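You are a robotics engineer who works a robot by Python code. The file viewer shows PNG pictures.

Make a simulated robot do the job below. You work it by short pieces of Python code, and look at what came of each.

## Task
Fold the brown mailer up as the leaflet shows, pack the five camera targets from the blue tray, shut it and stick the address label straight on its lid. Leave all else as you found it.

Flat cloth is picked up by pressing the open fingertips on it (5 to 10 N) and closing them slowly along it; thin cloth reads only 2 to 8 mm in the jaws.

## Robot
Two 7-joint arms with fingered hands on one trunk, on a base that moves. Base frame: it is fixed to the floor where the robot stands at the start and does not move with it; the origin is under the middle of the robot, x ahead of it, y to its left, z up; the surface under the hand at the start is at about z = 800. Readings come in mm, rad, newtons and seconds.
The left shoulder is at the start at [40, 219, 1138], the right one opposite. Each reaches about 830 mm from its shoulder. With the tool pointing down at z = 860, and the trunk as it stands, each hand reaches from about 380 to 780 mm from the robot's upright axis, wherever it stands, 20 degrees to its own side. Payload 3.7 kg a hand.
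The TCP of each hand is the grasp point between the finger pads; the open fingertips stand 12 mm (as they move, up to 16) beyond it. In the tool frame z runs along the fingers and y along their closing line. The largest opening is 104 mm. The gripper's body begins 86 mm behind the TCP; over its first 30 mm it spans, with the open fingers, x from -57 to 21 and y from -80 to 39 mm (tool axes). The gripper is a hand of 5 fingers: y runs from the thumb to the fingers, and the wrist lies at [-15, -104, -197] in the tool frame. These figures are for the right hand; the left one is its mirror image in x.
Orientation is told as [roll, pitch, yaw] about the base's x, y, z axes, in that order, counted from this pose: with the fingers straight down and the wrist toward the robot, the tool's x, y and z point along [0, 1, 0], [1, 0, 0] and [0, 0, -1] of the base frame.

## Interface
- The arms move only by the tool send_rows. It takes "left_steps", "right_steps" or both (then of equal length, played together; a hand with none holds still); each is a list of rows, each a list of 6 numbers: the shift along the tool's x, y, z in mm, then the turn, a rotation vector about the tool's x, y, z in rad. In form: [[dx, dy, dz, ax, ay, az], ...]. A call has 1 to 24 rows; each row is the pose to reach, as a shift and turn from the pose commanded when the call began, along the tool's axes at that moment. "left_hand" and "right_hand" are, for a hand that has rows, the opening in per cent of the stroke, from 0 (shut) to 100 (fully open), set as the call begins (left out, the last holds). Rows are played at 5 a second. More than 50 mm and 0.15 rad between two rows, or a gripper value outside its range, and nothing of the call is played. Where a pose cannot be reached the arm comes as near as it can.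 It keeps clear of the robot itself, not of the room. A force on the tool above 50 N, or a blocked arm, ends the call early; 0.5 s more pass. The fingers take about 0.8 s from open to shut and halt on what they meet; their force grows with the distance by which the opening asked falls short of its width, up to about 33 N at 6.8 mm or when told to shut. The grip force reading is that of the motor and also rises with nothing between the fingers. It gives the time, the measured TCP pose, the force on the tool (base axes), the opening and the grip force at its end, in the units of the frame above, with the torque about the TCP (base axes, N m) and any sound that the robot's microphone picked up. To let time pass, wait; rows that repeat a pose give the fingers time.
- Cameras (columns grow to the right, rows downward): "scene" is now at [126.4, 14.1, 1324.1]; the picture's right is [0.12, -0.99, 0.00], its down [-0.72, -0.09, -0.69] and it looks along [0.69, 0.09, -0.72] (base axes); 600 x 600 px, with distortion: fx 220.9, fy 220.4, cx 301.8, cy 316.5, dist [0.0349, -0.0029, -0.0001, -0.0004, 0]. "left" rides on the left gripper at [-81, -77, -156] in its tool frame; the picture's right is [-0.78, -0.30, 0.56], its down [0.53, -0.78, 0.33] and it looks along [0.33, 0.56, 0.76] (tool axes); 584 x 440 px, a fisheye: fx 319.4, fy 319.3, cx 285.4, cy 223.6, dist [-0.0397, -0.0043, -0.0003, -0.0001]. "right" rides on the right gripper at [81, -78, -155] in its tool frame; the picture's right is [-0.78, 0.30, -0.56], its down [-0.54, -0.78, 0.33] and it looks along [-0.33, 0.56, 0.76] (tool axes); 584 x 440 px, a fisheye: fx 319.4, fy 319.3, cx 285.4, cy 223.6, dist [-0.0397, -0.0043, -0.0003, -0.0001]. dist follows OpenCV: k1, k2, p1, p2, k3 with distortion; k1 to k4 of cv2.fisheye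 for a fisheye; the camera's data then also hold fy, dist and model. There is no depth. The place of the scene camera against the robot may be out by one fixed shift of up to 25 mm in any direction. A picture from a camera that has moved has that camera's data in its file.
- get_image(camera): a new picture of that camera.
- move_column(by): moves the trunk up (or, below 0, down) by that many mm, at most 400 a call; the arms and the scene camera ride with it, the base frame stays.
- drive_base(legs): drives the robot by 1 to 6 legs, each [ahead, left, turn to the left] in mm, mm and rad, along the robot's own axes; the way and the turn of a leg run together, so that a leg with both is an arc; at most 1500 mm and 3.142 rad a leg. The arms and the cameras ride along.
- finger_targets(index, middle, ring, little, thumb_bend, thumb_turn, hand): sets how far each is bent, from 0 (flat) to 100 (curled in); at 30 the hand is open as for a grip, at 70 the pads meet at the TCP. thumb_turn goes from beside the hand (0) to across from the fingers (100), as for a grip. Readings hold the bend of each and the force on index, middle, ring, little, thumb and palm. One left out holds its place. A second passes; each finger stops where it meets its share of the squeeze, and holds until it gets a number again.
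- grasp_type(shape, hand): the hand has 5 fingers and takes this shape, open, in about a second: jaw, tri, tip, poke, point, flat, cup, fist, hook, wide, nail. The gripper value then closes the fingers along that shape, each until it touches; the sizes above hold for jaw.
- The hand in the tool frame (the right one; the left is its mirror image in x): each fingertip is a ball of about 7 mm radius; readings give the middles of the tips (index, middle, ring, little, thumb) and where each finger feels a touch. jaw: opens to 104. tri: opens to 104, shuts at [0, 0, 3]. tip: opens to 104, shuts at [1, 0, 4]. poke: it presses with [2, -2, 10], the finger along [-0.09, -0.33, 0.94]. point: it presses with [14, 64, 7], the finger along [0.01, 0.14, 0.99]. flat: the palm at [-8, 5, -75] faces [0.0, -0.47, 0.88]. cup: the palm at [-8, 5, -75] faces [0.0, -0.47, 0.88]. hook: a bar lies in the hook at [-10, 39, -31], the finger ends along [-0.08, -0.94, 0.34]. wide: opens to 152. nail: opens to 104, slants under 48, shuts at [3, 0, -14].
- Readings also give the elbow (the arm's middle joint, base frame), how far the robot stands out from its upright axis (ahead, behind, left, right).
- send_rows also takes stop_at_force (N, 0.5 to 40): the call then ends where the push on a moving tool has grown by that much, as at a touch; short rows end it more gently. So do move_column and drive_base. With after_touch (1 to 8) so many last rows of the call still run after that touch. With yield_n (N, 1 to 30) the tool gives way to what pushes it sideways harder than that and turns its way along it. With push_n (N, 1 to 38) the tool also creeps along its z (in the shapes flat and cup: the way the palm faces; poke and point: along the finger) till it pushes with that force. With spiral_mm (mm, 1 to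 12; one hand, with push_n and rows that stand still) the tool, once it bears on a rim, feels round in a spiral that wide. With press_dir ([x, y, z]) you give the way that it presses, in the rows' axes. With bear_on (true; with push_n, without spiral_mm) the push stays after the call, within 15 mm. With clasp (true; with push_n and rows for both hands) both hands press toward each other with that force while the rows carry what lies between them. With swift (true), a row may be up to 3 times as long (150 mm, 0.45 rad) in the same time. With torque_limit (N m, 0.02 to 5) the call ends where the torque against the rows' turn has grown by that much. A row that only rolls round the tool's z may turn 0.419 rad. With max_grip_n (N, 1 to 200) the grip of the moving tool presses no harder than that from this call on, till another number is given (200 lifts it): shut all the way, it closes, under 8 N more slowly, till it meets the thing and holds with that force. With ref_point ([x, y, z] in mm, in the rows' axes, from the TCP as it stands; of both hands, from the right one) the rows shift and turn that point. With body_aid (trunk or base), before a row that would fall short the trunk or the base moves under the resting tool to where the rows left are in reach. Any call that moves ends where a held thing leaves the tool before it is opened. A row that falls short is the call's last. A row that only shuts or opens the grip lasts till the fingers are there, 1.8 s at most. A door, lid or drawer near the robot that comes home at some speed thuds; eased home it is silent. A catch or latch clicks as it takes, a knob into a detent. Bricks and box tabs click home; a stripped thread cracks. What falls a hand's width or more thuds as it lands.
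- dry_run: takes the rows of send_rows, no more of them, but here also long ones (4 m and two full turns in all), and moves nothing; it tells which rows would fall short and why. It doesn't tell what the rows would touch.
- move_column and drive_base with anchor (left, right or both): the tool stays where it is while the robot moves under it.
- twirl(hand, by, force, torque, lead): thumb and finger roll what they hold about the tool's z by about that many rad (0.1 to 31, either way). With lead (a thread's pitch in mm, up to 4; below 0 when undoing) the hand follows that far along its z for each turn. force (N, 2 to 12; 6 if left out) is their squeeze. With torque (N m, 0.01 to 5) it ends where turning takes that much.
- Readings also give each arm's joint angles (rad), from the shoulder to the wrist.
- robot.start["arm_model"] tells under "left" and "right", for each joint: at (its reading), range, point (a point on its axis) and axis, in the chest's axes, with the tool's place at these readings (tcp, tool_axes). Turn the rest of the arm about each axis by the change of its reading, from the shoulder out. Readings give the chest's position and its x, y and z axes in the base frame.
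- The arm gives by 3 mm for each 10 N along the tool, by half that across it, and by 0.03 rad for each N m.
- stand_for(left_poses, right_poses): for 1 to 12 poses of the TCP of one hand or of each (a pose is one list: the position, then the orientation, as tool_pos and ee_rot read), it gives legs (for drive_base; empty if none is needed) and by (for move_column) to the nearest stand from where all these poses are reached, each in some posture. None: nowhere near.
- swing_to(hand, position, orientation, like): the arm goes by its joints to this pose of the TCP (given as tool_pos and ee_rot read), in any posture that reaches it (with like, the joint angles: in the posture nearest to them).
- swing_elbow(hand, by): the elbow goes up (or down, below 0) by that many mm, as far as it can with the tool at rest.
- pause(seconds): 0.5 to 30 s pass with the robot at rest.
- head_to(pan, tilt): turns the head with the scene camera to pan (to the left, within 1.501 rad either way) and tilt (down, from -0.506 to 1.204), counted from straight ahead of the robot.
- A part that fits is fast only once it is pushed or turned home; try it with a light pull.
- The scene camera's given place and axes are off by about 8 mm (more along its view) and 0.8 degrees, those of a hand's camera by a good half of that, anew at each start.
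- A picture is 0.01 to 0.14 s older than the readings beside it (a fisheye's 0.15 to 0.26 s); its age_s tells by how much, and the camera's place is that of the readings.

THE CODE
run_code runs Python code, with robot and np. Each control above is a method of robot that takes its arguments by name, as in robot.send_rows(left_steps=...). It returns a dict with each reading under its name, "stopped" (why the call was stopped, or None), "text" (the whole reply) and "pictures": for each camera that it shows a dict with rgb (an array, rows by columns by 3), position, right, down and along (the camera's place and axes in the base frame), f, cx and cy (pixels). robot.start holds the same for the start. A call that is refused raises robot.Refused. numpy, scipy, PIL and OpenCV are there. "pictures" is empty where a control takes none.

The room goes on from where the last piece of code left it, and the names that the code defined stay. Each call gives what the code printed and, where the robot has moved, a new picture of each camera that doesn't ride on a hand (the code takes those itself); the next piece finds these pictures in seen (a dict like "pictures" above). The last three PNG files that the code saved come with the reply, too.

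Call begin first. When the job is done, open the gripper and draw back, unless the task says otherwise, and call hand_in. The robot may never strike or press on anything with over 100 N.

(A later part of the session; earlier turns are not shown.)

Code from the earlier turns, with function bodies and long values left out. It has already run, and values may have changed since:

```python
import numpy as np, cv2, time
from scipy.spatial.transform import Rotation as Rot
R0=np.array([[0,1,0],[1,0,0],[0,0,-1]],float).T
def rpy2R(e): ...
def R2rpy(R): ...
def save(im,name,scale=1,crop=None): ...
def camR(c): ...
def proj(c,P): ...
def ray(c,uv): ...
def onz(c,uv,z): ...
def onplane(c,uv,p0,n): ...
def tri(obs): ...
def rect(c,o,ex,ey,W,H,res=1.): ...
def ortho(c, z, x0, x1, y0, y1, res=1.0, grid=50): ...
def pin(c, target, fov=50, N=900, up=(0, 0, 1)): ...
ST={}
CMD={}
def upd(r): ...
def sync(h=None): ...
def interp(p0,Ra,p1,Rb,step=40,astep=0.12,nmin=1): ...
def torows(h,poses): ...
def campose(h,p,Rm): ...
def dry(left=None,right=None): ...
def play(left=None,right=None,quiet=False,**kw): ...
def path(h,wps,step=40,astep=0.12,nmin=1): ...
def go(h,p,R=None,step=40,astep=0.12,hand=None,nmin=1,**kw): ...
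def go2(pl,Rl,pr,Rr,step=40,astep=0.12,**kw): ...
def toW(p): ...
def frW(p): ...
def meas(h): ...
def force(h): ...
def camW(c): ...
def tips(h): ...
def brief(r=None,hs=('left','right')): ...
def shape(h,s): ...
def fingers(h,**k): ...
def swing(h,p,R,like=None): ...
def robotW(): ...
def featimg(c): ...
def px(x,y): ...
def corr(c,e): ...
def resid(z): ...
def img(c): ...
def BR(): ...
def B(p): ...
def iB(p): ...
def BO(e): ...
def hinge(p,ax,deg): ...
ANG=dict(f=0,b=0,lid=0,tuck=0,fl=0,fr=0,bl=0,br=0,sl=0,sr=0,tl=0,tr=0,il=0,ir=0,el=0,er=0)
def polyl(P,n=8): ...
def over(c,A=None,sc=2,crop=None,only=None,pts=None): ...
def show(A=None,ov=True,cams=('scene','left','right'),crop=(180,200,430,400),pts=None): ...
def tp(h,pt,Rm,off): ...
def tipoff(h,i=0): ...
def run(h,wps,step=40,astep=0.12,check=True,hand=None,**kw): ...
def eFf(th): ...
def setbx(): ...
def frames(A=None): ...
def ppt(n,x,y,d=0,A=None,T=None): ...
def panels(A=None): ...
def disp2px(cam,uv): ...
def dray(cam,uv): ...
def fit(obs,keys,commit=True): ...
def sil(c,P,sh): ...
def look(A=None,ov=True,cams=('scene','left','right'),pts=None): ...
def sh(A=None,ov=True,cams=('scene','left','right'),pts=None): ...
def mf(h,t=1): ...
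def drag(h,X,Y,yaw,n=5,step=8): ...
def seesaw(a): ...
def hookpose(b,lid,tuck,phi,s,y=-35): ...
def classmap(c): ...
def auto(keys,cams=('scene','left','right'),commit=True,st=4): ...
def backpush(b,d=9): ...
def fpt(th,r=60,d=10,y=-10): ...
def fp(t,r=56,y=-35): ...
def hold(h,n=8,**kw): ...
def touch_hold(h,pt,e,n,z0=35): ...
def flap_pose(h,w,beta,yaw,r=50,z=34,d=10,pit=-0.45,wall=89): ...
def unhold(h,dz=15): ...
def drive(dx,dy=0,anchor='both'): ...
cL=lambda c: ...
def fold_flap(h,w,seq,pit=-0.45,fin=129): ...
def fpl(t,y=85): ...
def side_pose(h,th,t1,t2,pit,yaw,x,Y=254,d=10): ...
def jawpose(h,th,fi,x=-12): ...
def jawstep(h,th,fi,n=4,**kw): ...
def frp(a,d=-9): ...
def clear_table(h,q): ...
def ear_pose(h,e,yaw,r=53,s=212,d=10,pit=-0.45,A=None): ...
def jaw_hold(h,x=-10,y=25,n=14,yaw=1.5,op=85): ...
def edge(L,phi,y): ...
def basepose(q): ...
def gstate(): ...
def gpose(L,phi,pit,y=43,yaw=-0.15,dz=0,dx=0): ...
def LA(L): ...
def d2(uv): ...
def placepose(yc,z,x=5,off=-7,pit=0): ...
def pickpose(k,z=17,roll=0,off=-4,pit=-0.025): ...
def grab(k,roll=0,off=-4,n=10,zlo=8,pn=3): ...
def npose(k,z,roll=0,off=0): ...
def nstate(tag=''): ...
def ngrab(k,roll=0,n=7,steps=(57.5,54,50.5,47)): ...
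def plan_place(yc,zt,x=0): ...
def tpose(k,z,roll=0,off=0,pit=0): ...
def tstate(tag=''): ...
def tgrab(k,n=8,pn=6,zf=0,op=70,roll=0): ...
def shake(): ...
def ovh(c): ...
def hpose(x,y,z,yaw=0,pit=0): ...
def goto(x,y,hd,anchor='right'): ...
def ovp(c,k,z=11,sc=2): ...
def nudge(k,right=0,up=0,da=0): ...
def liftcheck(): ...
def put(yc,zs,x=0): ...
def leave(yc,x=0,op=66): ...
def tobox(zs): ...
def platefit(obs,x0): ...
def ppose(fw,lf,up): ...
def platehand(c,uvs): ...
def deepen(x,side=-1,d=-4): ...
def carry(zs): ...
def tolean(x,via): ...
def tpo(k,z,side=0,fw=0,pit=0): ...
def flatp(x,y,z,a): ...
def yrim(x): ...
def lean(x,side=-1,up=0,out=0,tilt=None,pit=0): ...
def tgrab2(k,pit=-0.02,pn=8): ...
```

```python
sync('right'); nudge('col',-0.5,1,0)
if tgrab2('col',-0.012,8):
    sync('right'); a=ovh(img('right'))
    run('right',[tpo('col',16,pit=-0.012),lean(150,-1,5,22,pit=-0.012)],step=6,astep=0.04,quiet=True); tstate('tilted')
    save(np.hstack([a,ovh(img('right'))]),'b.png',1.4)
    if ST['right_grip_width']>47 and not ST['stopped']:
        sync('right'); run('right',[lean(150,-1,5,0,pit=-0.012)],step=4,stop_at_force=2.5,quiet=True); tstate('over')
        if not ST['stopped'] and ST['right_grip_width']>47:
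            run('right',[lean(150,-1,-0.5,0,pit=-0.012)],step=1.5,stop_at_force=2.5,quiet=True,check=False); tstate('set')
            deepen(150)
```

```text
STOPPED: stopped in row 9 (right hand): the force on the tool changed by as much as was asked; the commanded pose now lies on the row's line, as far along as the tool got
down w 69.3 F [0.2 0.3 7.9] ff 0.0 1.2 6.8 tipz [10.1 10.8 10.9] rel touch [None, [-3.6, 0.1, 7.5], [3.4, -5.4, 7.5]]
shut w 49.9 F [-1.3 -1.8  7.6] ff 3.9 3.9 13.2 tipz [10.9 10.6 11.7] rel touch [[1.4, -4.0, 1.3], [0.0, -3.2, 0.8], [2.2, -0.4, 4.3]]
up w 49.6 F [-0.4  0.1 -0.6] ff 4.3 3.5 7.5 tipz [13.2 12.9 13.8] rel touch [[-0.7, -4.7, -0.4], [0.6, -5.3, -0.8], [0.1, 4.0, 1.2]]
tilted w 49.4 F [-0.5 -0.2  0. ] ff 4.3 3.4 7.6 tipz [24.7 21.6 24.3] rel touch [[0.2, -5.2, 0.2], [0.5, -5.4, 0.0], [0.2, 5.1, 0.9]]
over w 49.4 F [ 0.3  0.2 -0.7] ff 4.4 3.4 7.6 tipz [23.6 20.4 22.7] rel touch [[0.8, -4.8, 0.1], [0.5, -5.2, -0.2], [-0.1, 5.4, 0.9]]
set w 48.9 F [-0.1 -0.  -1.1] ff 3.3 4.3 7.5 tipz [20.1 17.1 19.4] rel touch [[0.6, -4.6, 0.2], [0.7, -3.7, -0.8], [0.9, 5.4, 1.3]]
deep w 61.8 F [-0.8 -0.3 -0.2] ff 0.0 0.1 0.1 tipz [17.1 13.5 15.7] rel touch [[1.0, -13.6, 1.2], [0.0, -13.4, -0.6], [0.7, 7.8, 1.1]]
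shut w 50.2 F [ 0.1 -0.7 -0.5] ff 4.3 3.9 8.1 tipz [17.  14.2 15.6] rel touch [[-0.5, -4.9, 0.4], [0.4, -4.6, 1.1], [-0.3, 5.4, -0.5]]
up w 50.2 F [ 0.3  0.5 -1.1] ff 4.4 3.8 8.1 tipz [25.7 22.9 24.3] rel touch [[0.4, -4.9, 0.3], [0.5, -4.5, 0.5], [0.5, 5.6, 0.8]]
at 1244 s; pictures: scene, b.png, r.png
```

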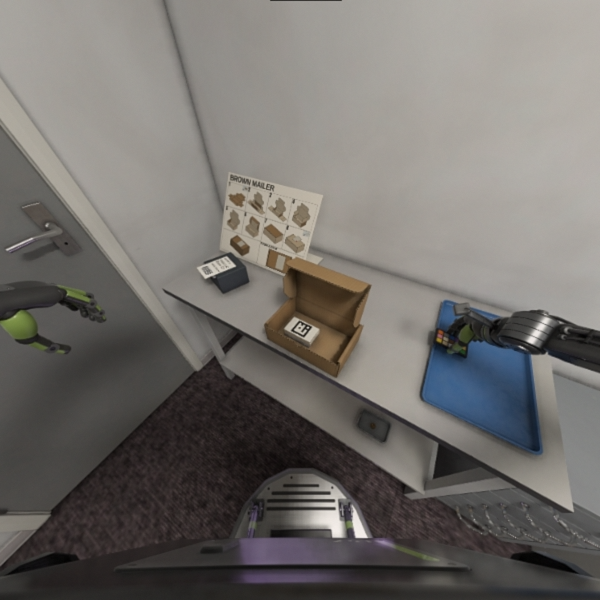

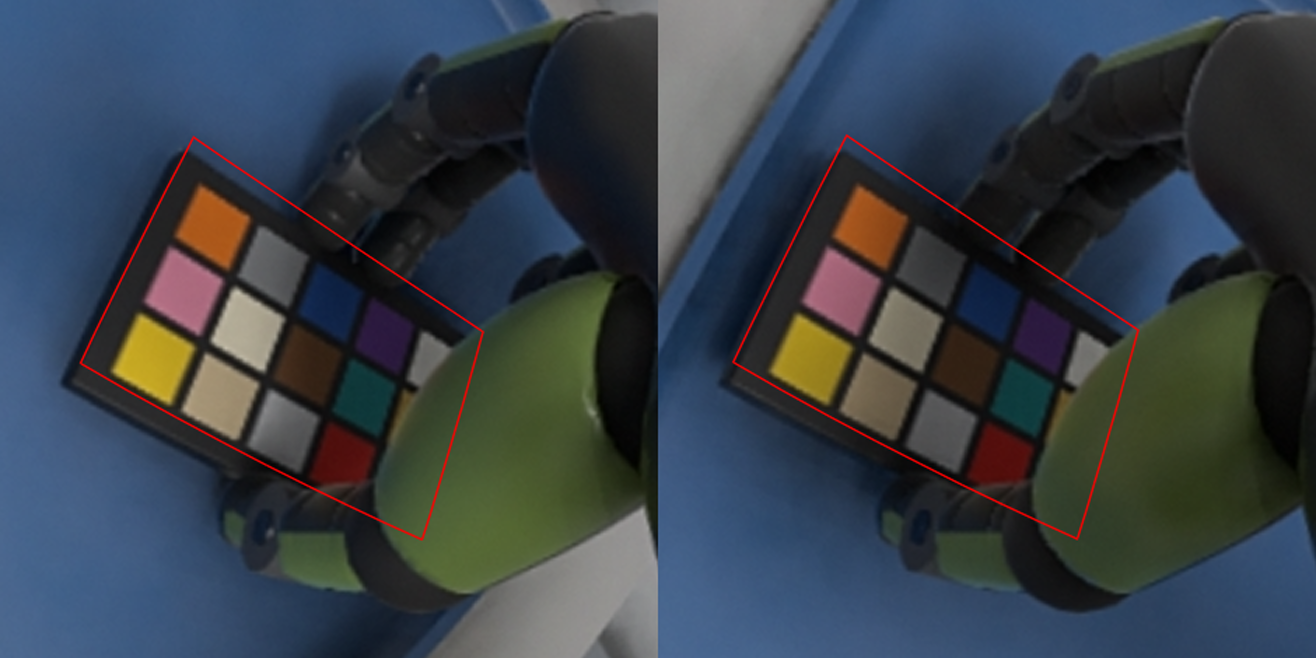

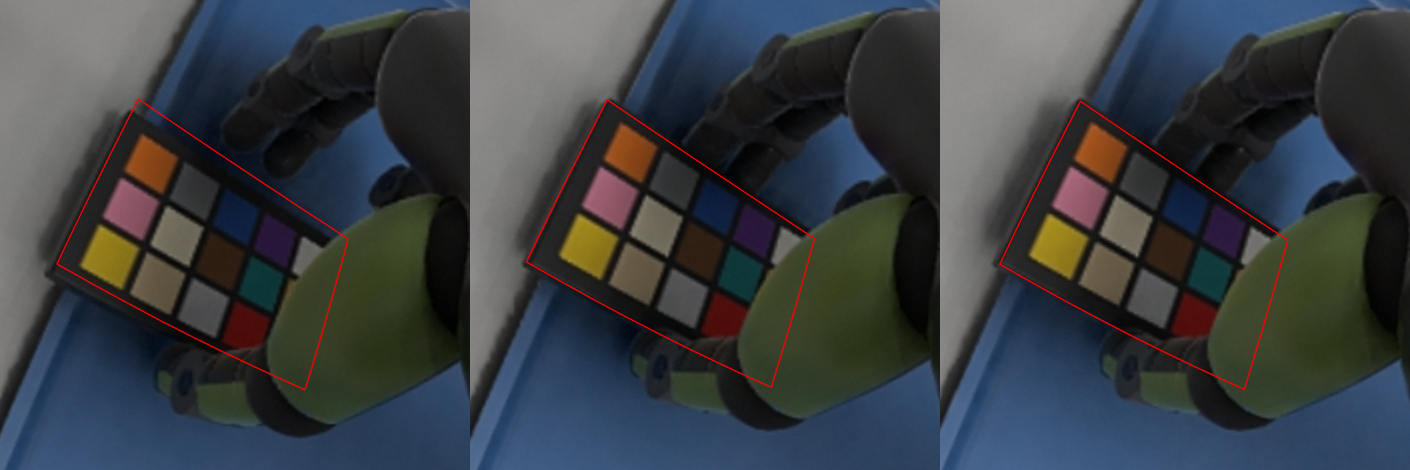

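```python
sync('right'); carry(35); brief(hs=('right',))
```

```text
beside w 50.3 F [ 0.4 -0.3 -1.2] ff 4.4 3.3 7.5 tipz [34.8 34.2 35.3] rel touch [[-0.2, -4.9, 0.0], [-0.2, -5.3, 0.4], [-0.1, 5.3, -0.1]]
in w 50.2 F [ 0.2  0.5 -0.8] ff 4.6 3.2 7.9 tipz [66.5 66.  68.3] rel touch [[-0.1, -3.3, 0.2], [0.7, -5.0, -1.1], [-0.9, 5.7, 0.9]]
set w 50.2 F [-0.4 -0.4 -0.5] ff 4.6 3.3 7.8 tipz [40.7 40.1 42.4] rel touch [[-0.2, -3.6, 1.1], [0.4, -5.3, -0.5], [-0.6, 6.2, 0.8]]
[40.7 40.1 42.4]
t=1271.2
 right p=[ -19.3 -236.7   82.4] rpy=[0.0, -0.0, 0.03] F=[-0.4  0.8 -0.4] w=69.8 ff=[0.0, 0.1, 0.0, 0.1, 0.1, 0.0] err=2.0
at 1271 s; pictures: scene, r.png
```

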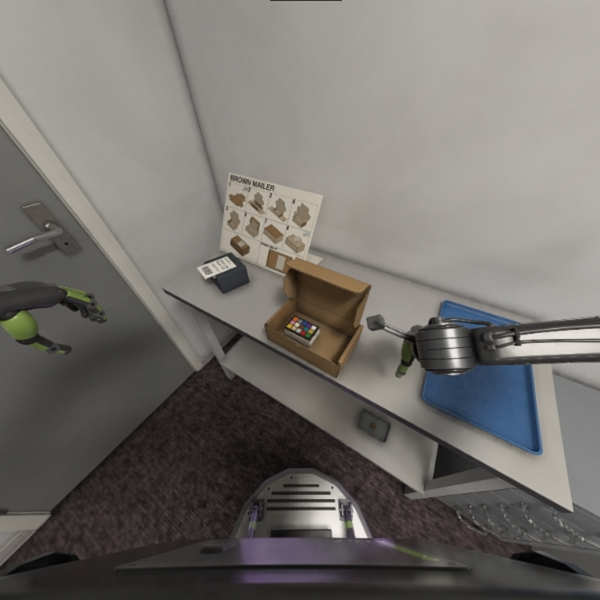

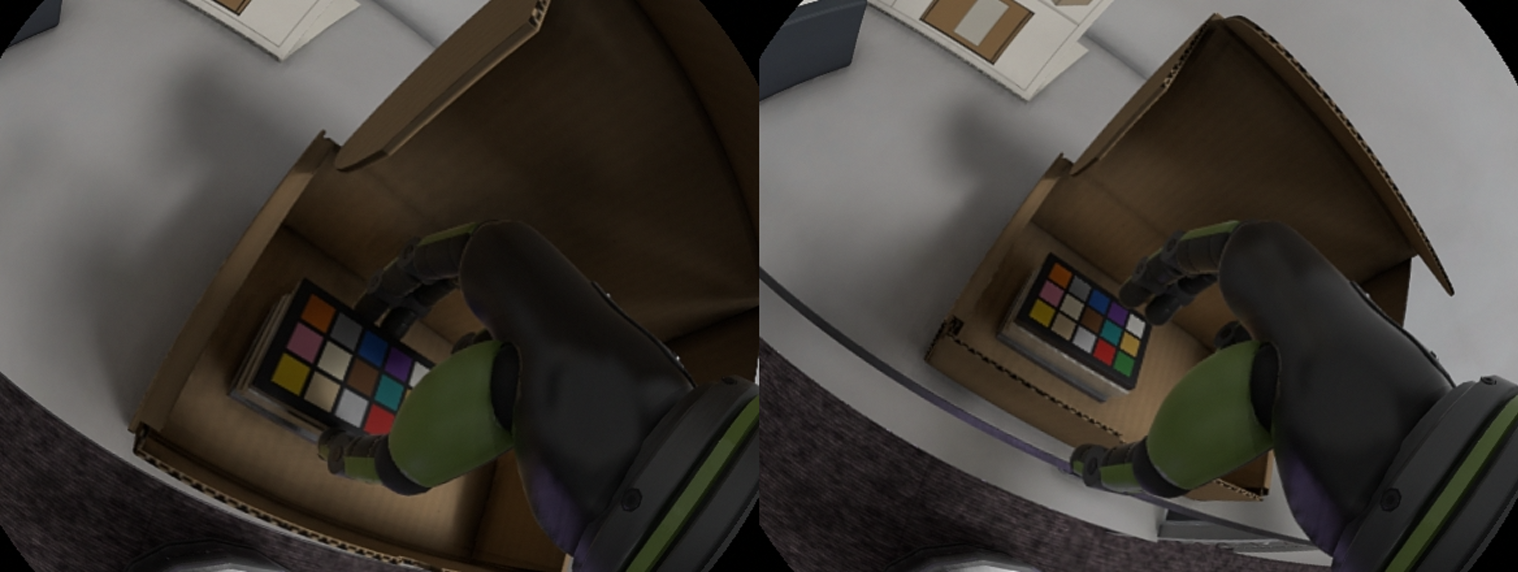

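```python
sync('right')
run('right',[flatp(60,-268,60,4),flatp(60,-268,13,4)],step=15,hand=30,stop_at_force=3,quiet=True); sync('right'); print(tips('right')[[0,1,4]].round(1))
run('right',[flatp(61,-297,13,4)],step=4,stop_at_force=5,quiet=True); tstate('pushed'); print(tips('right')[[0,1,4]].round(1))
run('right',[flatp(60,-280,15,4),flatp(60,-270,90,4),flatp(120,-360,120,20)],step=20,quiet=True); upd(robot.pause(seconds=0.6))
c=img('right'); sc=img('scene')
save(np.hstack([ortho(c,16,-80,380,-580,-260,0.5),ortho(sc,16,-80,380,-580,-260,0.5)]),'a.png')
```

```text
[[  81.8 -259.    12. ]
 [  82.4 -275.5   12.7]
 [  35.8 -269.6   14.3]]
pushed w 32.0 F [-0.5  0.7 -0.3] ff 0.1 0.6 0.1 tipz [11.2 12.  13.6] rel touch [None, [-5.7, 1.7, -0.3], None]
[[  83.7 -286.9   11.2]
 [  84.4 -303.3   12. ]
 [  37.8 -298.    13.6]]
at 1282 s; pictures: scene, a.png
```

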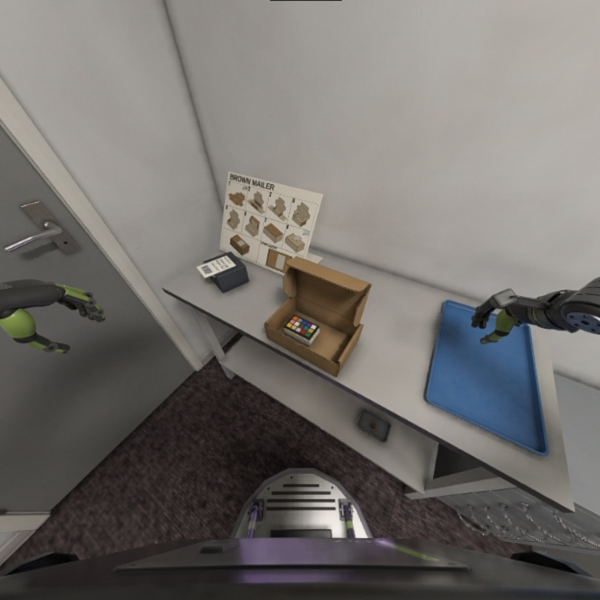

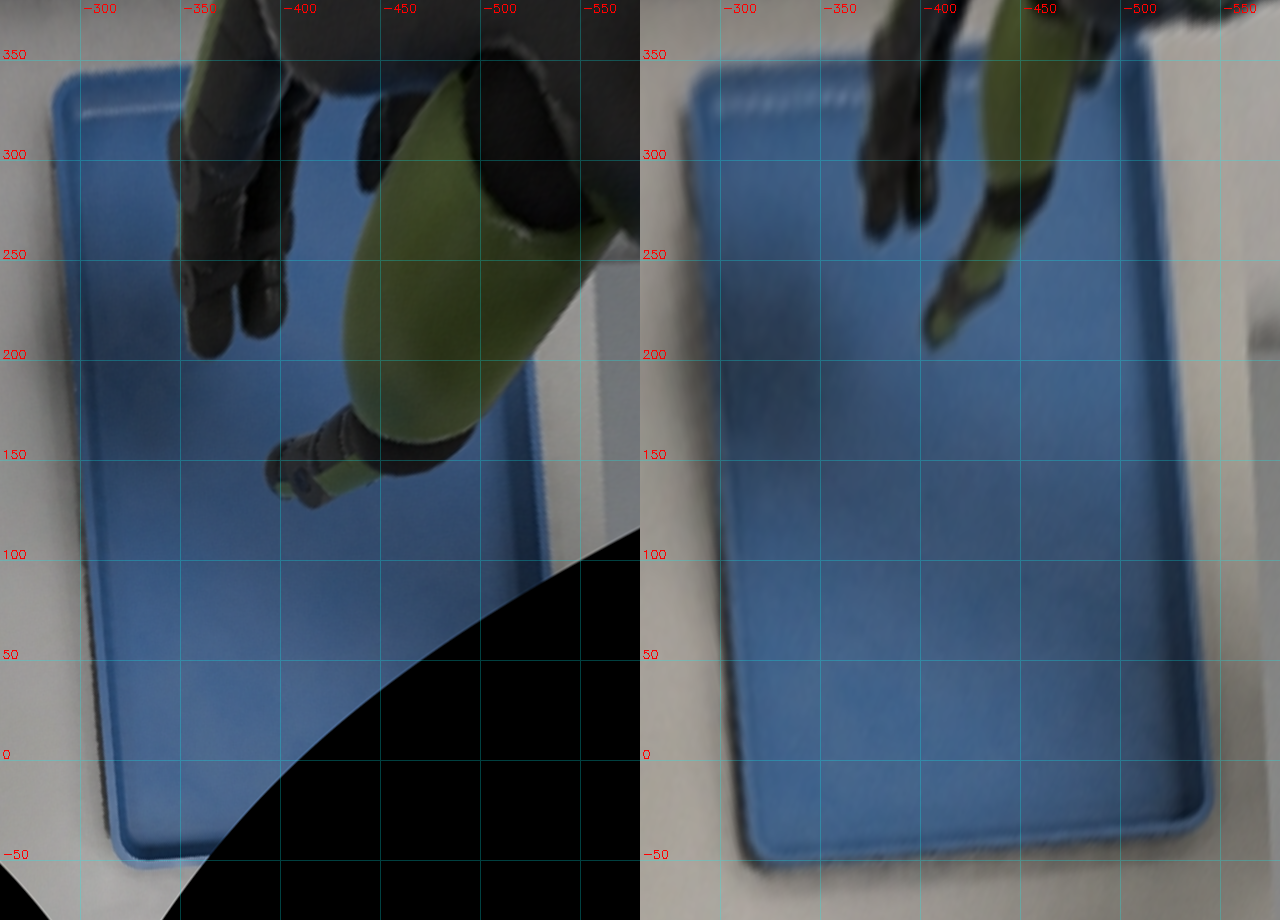

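```python
sync()
run('right',[flatp(20,-280,140,5)],step=30,quiet=True)
goto(-530,-100,0)
look(); auto(['X','Y','yaw']); auto(['lid','tuck','el','er']); sh(); brief()
```

```text
drive None [-529. -102.] 0.0
{'X': -49.0, 'Y': 4.7, 'yaw': 0.4} loss 34122 -> 33913
{'lid': -2.5, 'tuck': 76.0, 'el': 94.5, 'er': 95.0} loss 33924 -> 33657
t=1289.4
 left p=[-157.5  297.4  219. ] rpy=[-0.0, -0.1, -0.31] F=[-0.1 -0.3 -0.9] w=53.1 ff=[0.1, 0.1, 0.1, 0.0, 0.1, 0.1] err=0.0
 right p=[  22.  -282.6  145.1] rpy=[-0.0, -0.0, 0.08] F=[-0.2 -0.3 -0.1] w=32.2 ff=[0.0, 0.1, 0.1, 0.1, 0.0, 0.0] err=0.0
at 1289 s; pictures: scene, scene.png, left.png, right.png
```

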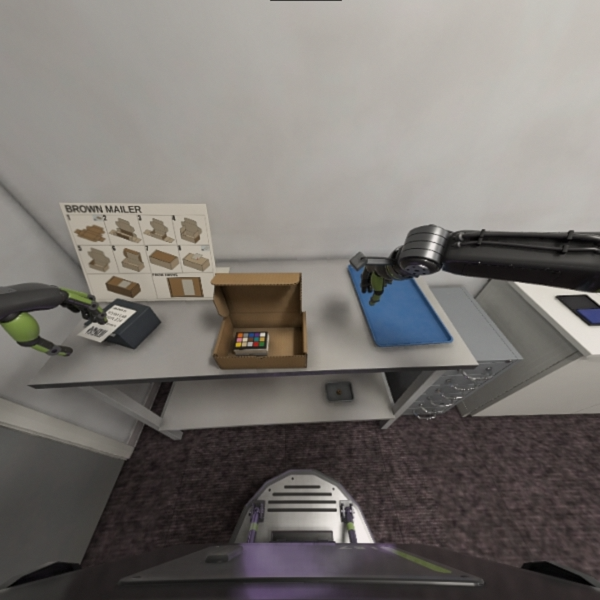

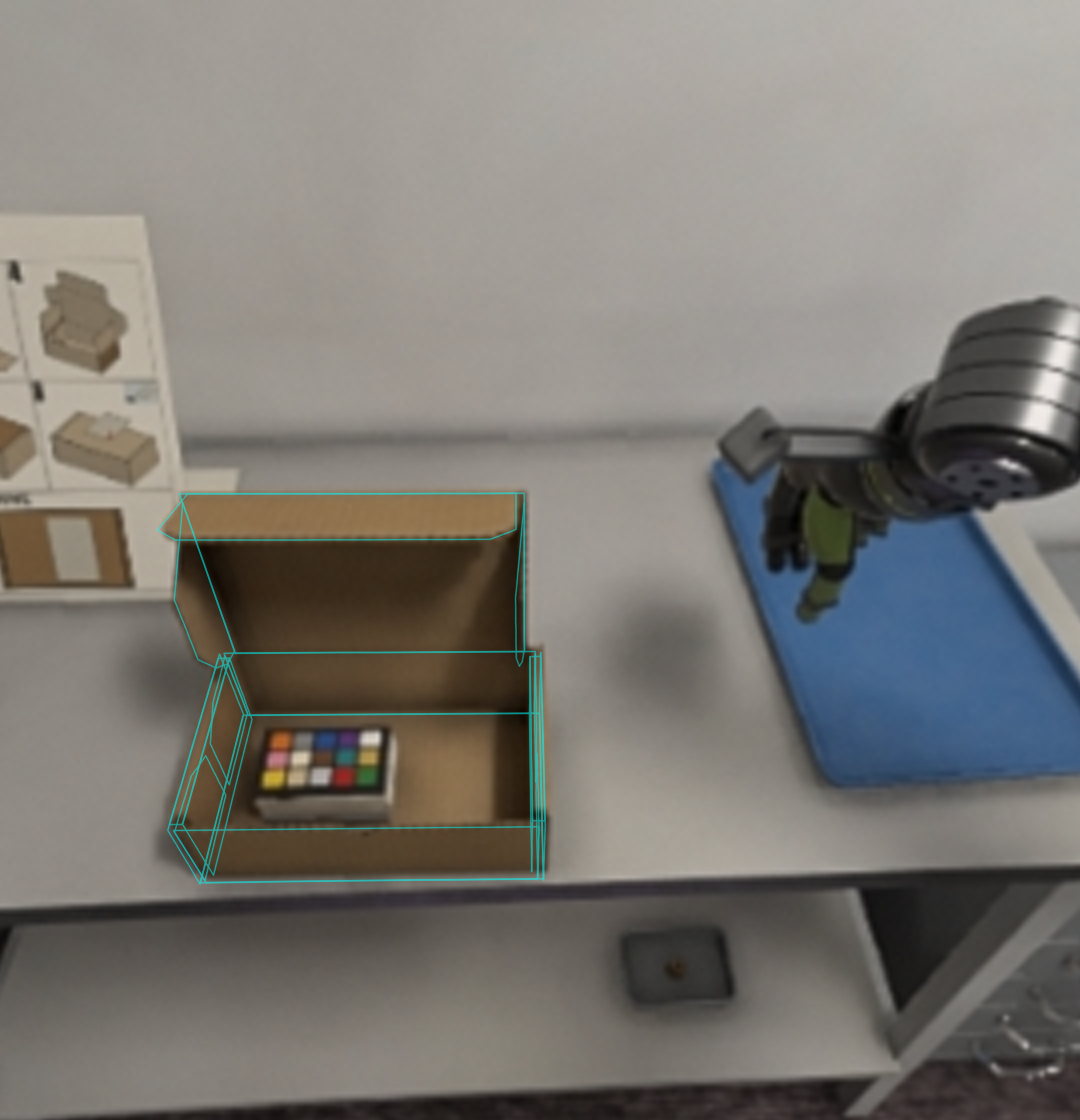

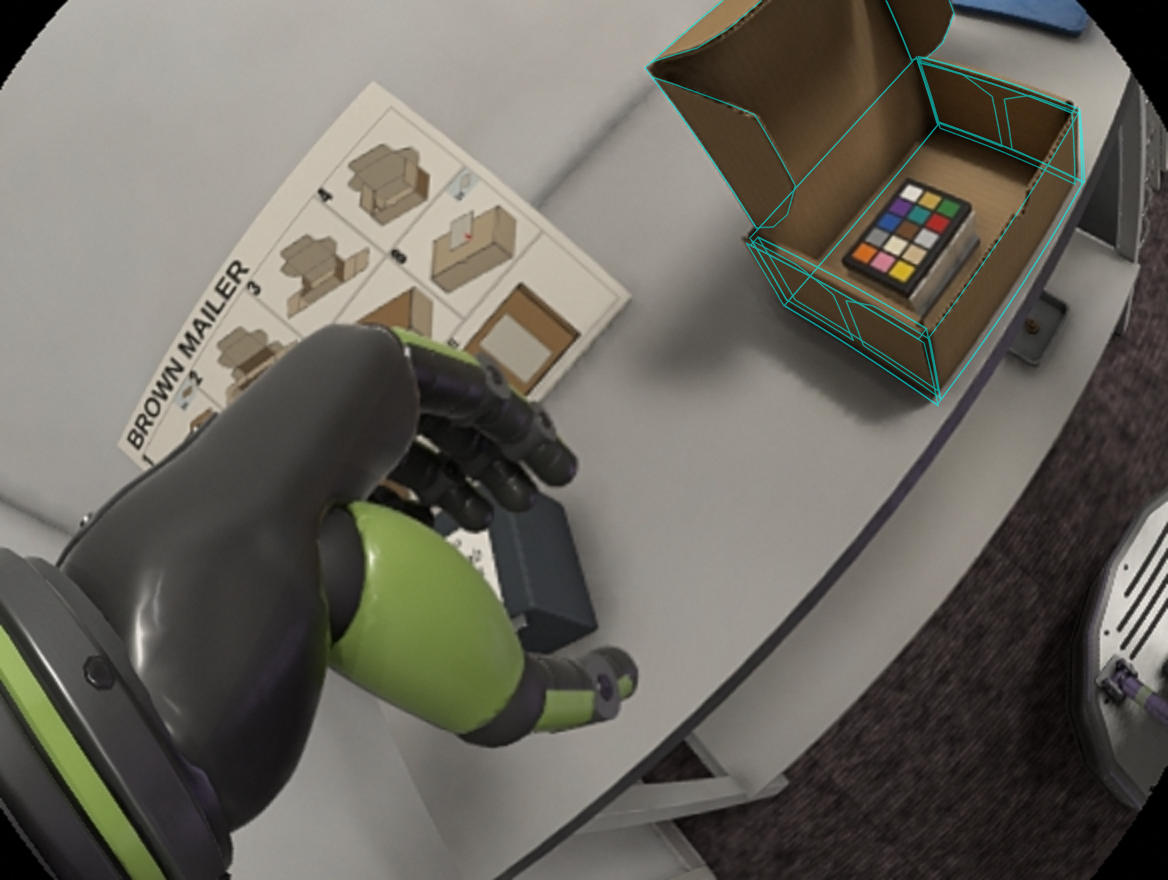

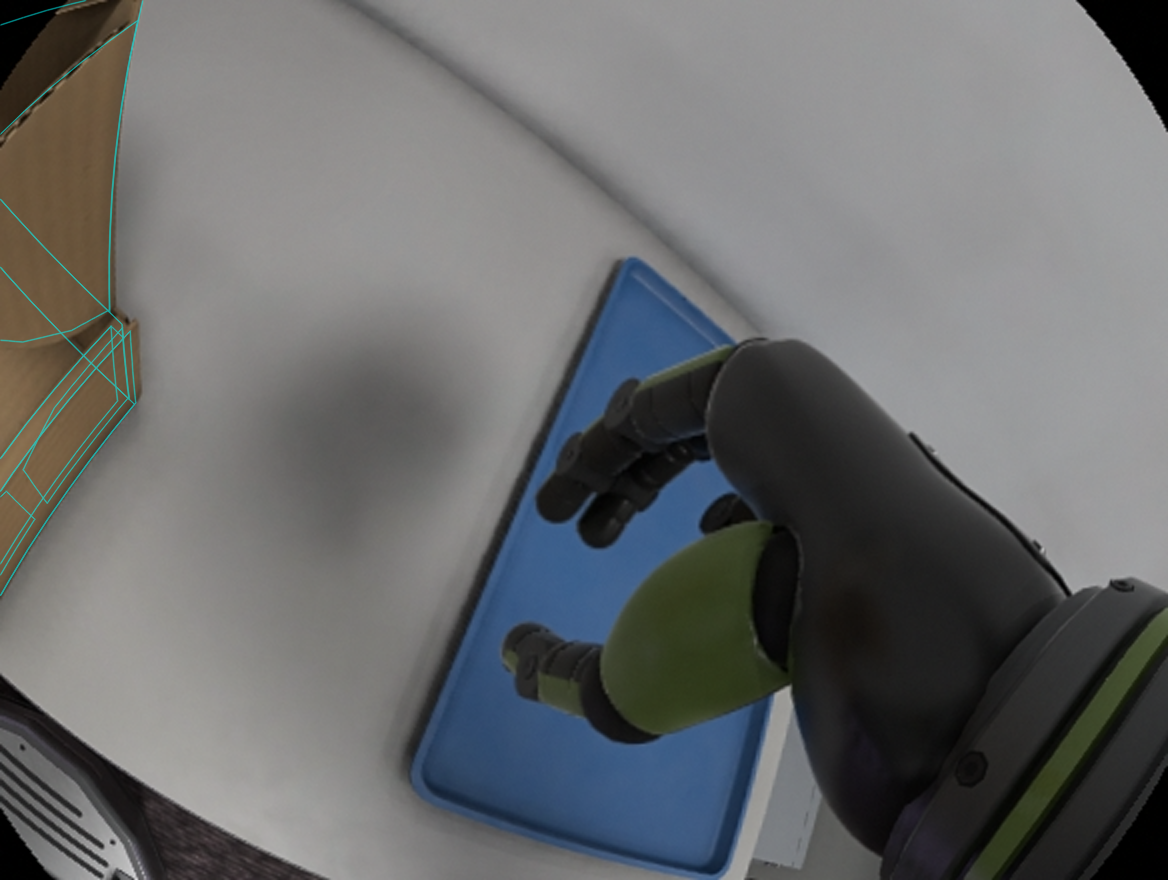

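```python
from scipy.optimize import brentq
ANG.update(X=-48.5,Y=4.5,yaw=0.8,el=93.5,er=93.5); setbx()
def wedge(th,phi,d1,D=66,y=28,pmax=None,b=90,info=False):
    A=dict(b=b,lid=th+90-b,tuck=phi); T=frames(A)
    F=iB(ppt('lid',286-d1,y,-8.5,T=T))
    r=brentq(lambda r: np.linalg.norm(iB(ppt('tuck',286+r,y,-8.5,T=T))-F)-D,0,120); Tm=iB(ppt('tuck',286+r,y,-8.5,T=T))
    pit=-np.arctan2(F[2]-Tm[2],F[0]-Tm[0])
    if pmax is not None: pit=min(pit,pmax)
    if info: print(th,phi,'r %.0f pit %.0f'%(r,np.degrees(pit)),'F',F.round(0),'T',Tm.round(0),'tip',iB(ppt('tuck',353,y,0,T=T)).round(1))
    return tp('right',B(F),BO([0,pit,0]),[0,D/2-0.6,3.6])
WP=[(5,76,15),(15,82,15),(25,88,18),(35,94,22),(45,100,26),(52,105,29),(57,108,31),(62,108,32),(66,107,32),(70,105,32)]
P=[wedge(*w,pmax=0.22,info=True) for w in WP]
pre=[(B([30,-150,290]),BO([0,0.1,0])),(B([60,28,285]),BO([0,0.22,0]))]
print(dry(right=pre+P)[:700])
def bstop(x=0,z=58,y=62,roll=0.15,pit=0): 
    Rm=BO([0,0,0])@R0.T@Rot.from_euler('y',roll).as_matrix()@rpy2R([0,pit,-np.pi/2-0.07])
    return tp('left',B([81+x,y,z]),Rm,[4,0,3.6])
for roll in (0,0.15):
    print(dry(left=[(B([40,260,200]),BO([0,0,-1.0])),bstop(20,150,120,roll),bstop(15,58,62,roll),bstop(0,58,62,roll)])[:900])
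```

```text
5 76 r 51 pit 13 F [ 70.  28. 201.] T [ 11.  28. 232.] tip [ -6.4  28.  225.9]
15 82 r 52 pit 13 F [ 48.  28. 199.] T [-17.  28. 213.] tip [-30.7  28.  203.1]
25 88 r 51 pit 0 F [ 28.  28. 190.] T [-38.  28. 191.] tip [-48.8  28.  176.7]
35 94 r 51 pit -11 F [ 11.  28. 178.] T [-54.  28. 165.] tip [-60.4  28.  148.5]
45 100 r 52 pit -22 F [ -3.  28. 163.] T [-64.  28. 137.] tip [-65.4  28.  120.1]
52 105 r 53 pit -31 F [-10.  28. 151.] T [-67.  28. 117.] tip [-64.5  28.  100.5]
57 108 r 54 pit -37 F [-15.  28. 142.] T [-67.  28. 103.] tip [-62.8  28.   87.5]
62 108 r 53 pit -41 F [-19.  28. 134.] T [-69.  28.  91.] tip [-63.2  28.   75.7]
66 107 r 52 pit -44 F [-23.  28. 128.] T [-71.  28.  82.] tip [-64.1  28.   66.4]
70 105 r 51 pit -46 F [-27.  28. 121.] T [-72.  28.  74.] tip [-65.4  28.   57.1]
every row is in reach
right fingertips at the last pose, as now bent (base frame): [[546.0, -47.0, 914.0], [540.0, -63.0, 914.0], [475.0, -59.0, 934.0], [467.0, -68.0, 937.0], [511.0, -44.0, 881.0]]
every row is in reach
left fingertips at the last pose, as now bent (base frame): [[647.0, -88.0, 858.0], [663.0, -94.0, 858.0], [677.0, -100.0, 861.0], [690.0, -108.0, 874.0], [678.0, -27.0, 859.0]]
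every row is in reach
left fingertips at the last pose, as now bent (base frame): [[647.0, -88.0, 859.0], [662.0, -94.0, 856.0], [677.0, -100.0, 857.0], [692.0, -108.0, 867.0], [678.0, -27.0, 858.0]]
at 1289 s; pictures: scene
```

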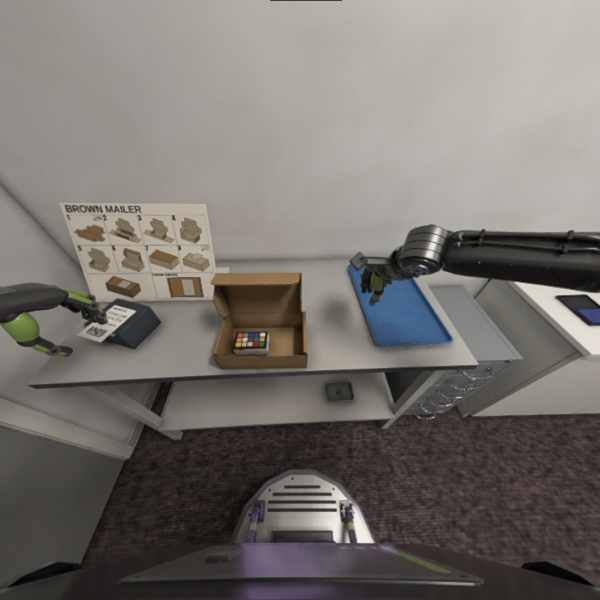

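```python
WP=[(5,76,15),(15,82,16),(25,88,22),(35,94,29),(45,101,37),(52,106,42),(57,108,44),(62,108,44),(66,107,44),(70,105,44)]
P=[wedge(*w,pmax=0.22,info=True) for w in WP]
sync()
run('right',[(B([40,-230,280]),BO([0,0.05,0]))]+pre,step=30,hand=48.5,quiet=True,max_grip_n=15); sync('right')
print(np.array(ST['right_fingertips'])[[0,1,4]])
def wstate(tag=''):
    T=tips('right'); ff=ST['right_finger forces']
    print(tag,'F',force('right').round(1),'ff',ff[0],ff[1],ff[4],'tips',[iB(t).round(1).tolist() for t in T[[0,1,4]]])
run('right',[wedge(-6,76,-20,pmax=0.22),wedge(-3,76,8,pmax=0.22),P[0]],step=6,stop_at_force=6,quiet=True); wstate('5')
if not ST['stopped']:
    run('right',P[1:3],step=5,astep=0.04,stop_at_force=6,quiet=True); wstate('25')
look(dict(lid=25,tuck=88)); auto(['X','Y','yaw','lid','tuck'],commit=False)
```

```text
5 76 r 51 pit 13 F [ 70.  28. 201.] T [ 11.  28. 232.] tip [ -6.4  28.  225.9]
15 82 r 51 pit 13 F [ 48.  28. 198.] T [-16.  28. 213.] tip [-30.7  28.  203.1]
25 88 r 49 pit 4 F [ 30.  28. 187.] T [-36.  28. 191.] tip [-48.8  28.  176.7]
35 94 r 47 pit -4 F [ 15.  28. 172.] T [-51.  28. 167.] tip [-60.4  28.  148.5]
45 101 r 46 pit -11 F [  5.  28. 155.] T [-60.  28. 142.] tip [-64.5  28.  119.4]
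52 106 r 45 pit -17 F [  0.  28. 143.] T [-63.  28. 124.] tip [-63.4  28.  100.1]
57 108 r 45 pit -22 F [ -4.  28. 135.] T [-65.  28. 111.] tip [-62.8  28.   87.5]
62 108 r 45 pit -27 F [ -9.  28. 129.] T [-68.  28.  99.] tip [-63.2  28.   75.7]
66 107 r 44 pit -29 F [-12.  28. 123.] T [-70.  28.  90.] tip [-64.1  28.   66.4]
70 105 r 42 pit -31 F [-15.  28. 117.] T [-72.  28.  83.] tip [-65.4  28.   57.1]
[[  9.4  31.9   4.6]
 [ -8.6  32.2   4.3]
 [  0.4 -32.9   3. ]]
5 F [-0.4  1.4  1.7] ff 0.0 0.0 1.7 tips [[69.5, 35.7, 200.0], [69.9, 17.7, 200.3], [6.6, 26.6, 215.5]]
25 F [ 1.1 -0.   1.7] ff 0.8 0.9 0.8 tips [[31.0, 37.1, 186.0], [30.9, 18.6, 185.5], [-36.3, 28.5, 191.3]]
{'X': -50.0, 'Y': 3.5, 'yaw': 0.5, 'lid': 23.5, 'tuck': 87.5} loss 52593 -> 30676
at 1300 s; pictures: scene, scene.png, left.png, right.png
```

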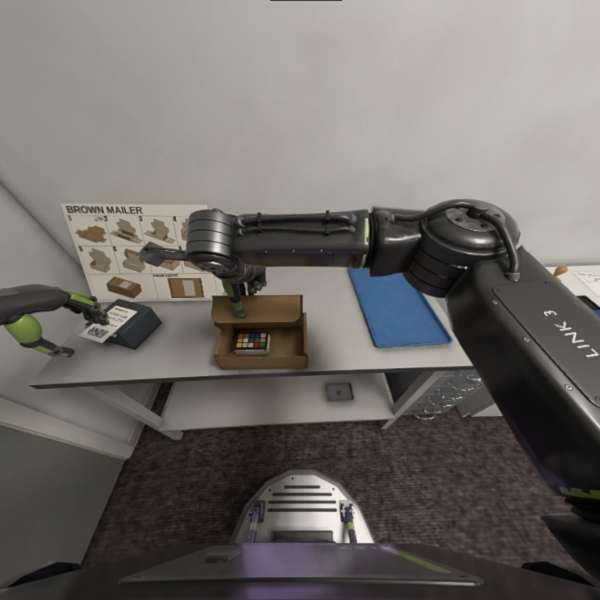

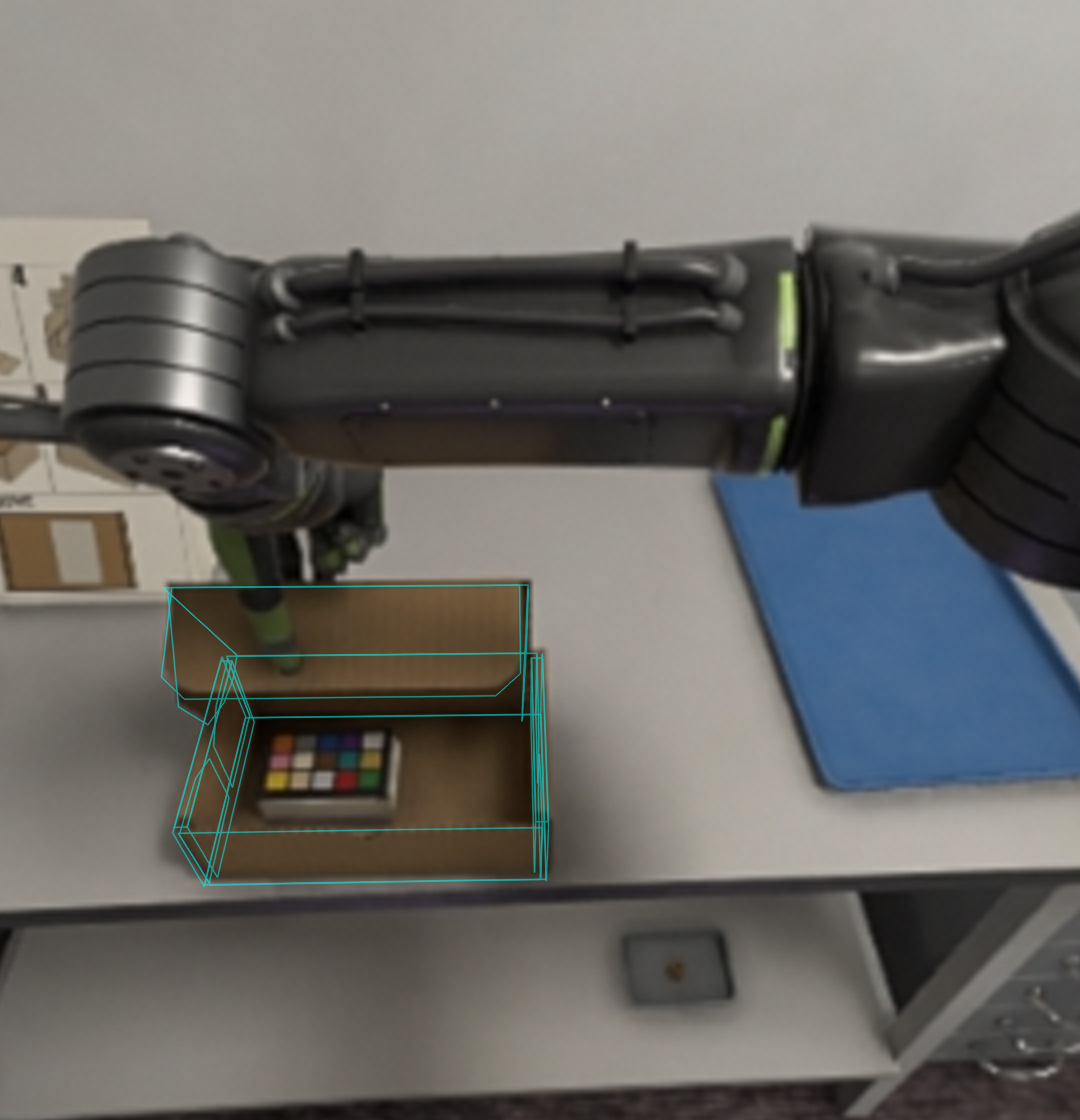

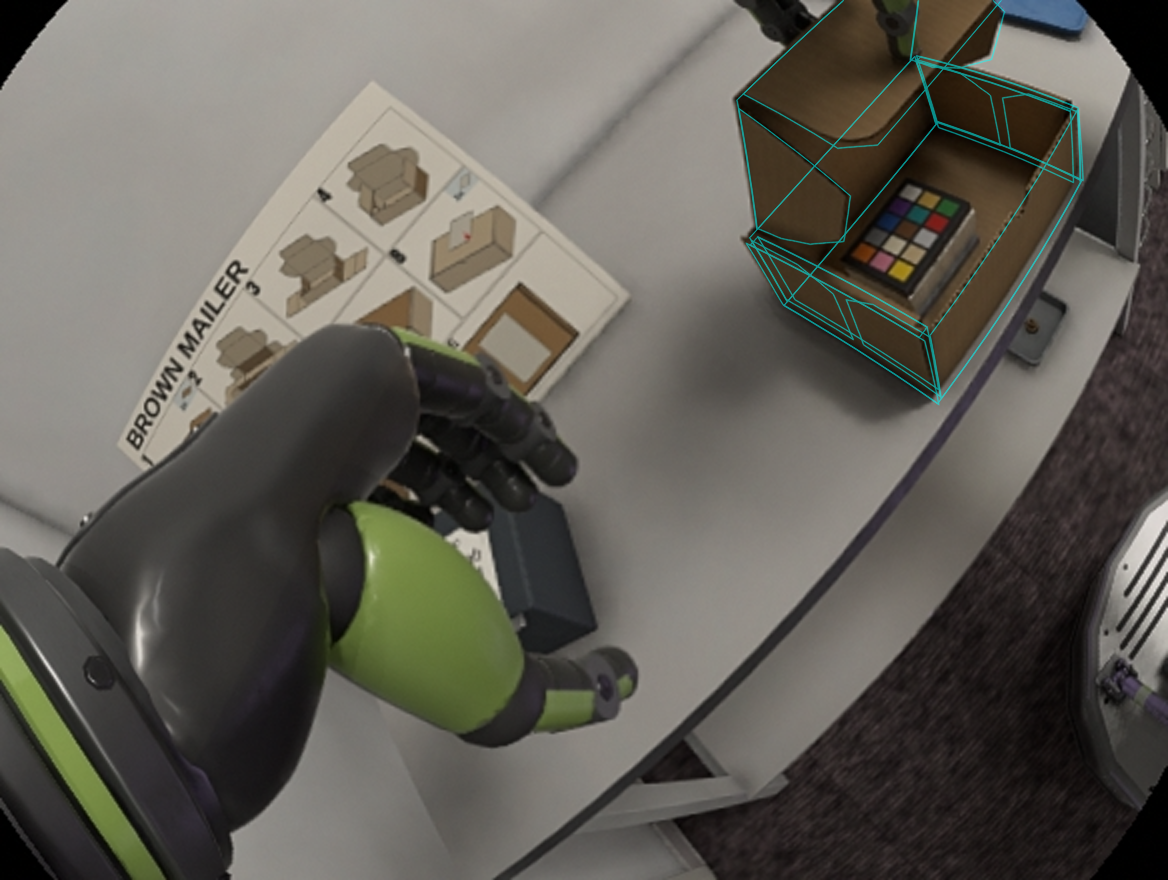

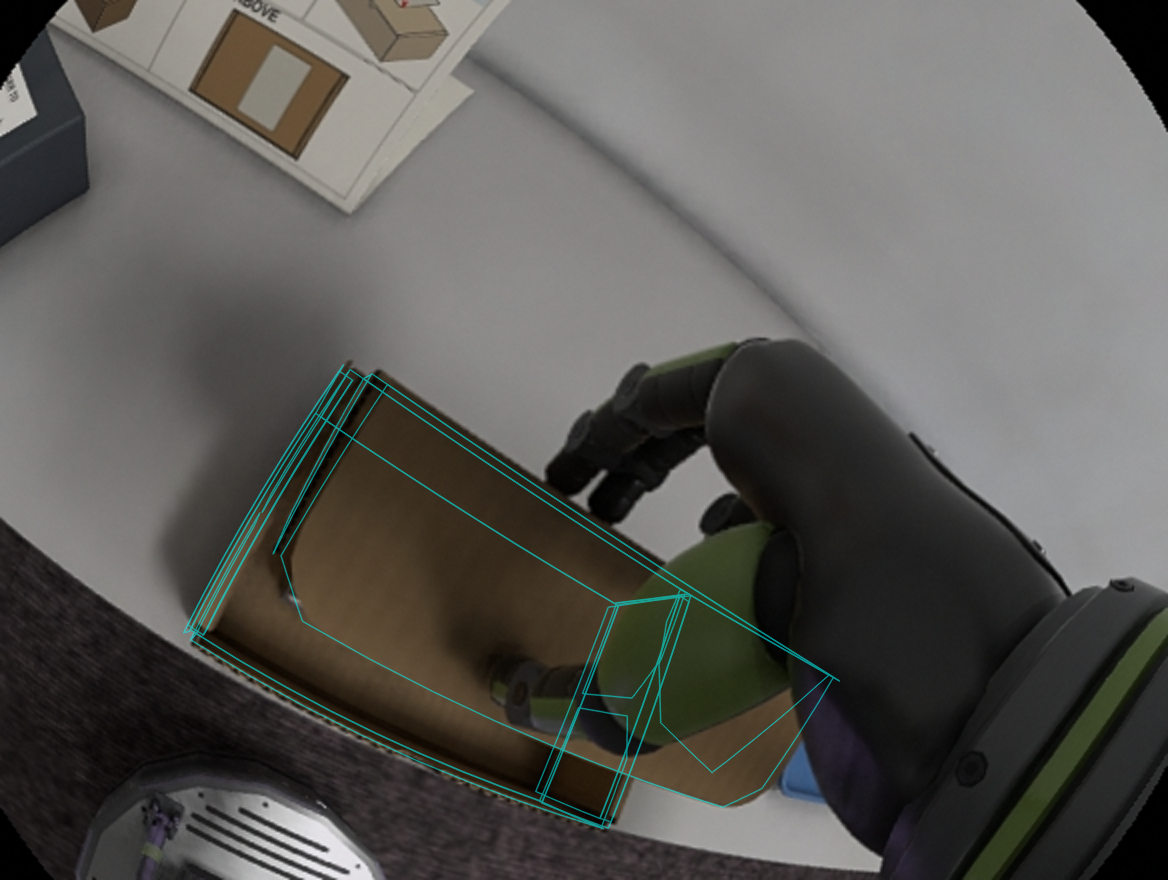

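```python
run('right',P[3:5],step=4,astep=0.04,stop_at_force=6,quiet=True); wstate('45'); print(mf('right').round(1))
ANG.update(lid=44,tuck=100)
look(); d=auto(['X','Y','yaw','lid','tuck'],commit=False); sh(d)
```

```text
45 F [-0.1  0.2  2.5] ff 1.1 0.7 2.0 tips [[4.7, 36.1, 153.1], [4.6, 18.3, 152.8], [-60.1, 26.4, 139.3]]
[-0.6  0.4  2.3]
{'X': -47.5, 'Y': 3.0, 'yaw': 0.8, 'lid': 44.5, 'tuck': 95.5} loss 26081 -> 25887
at 1304 s; pictures: scene, scene.png, left.png, right.png
```

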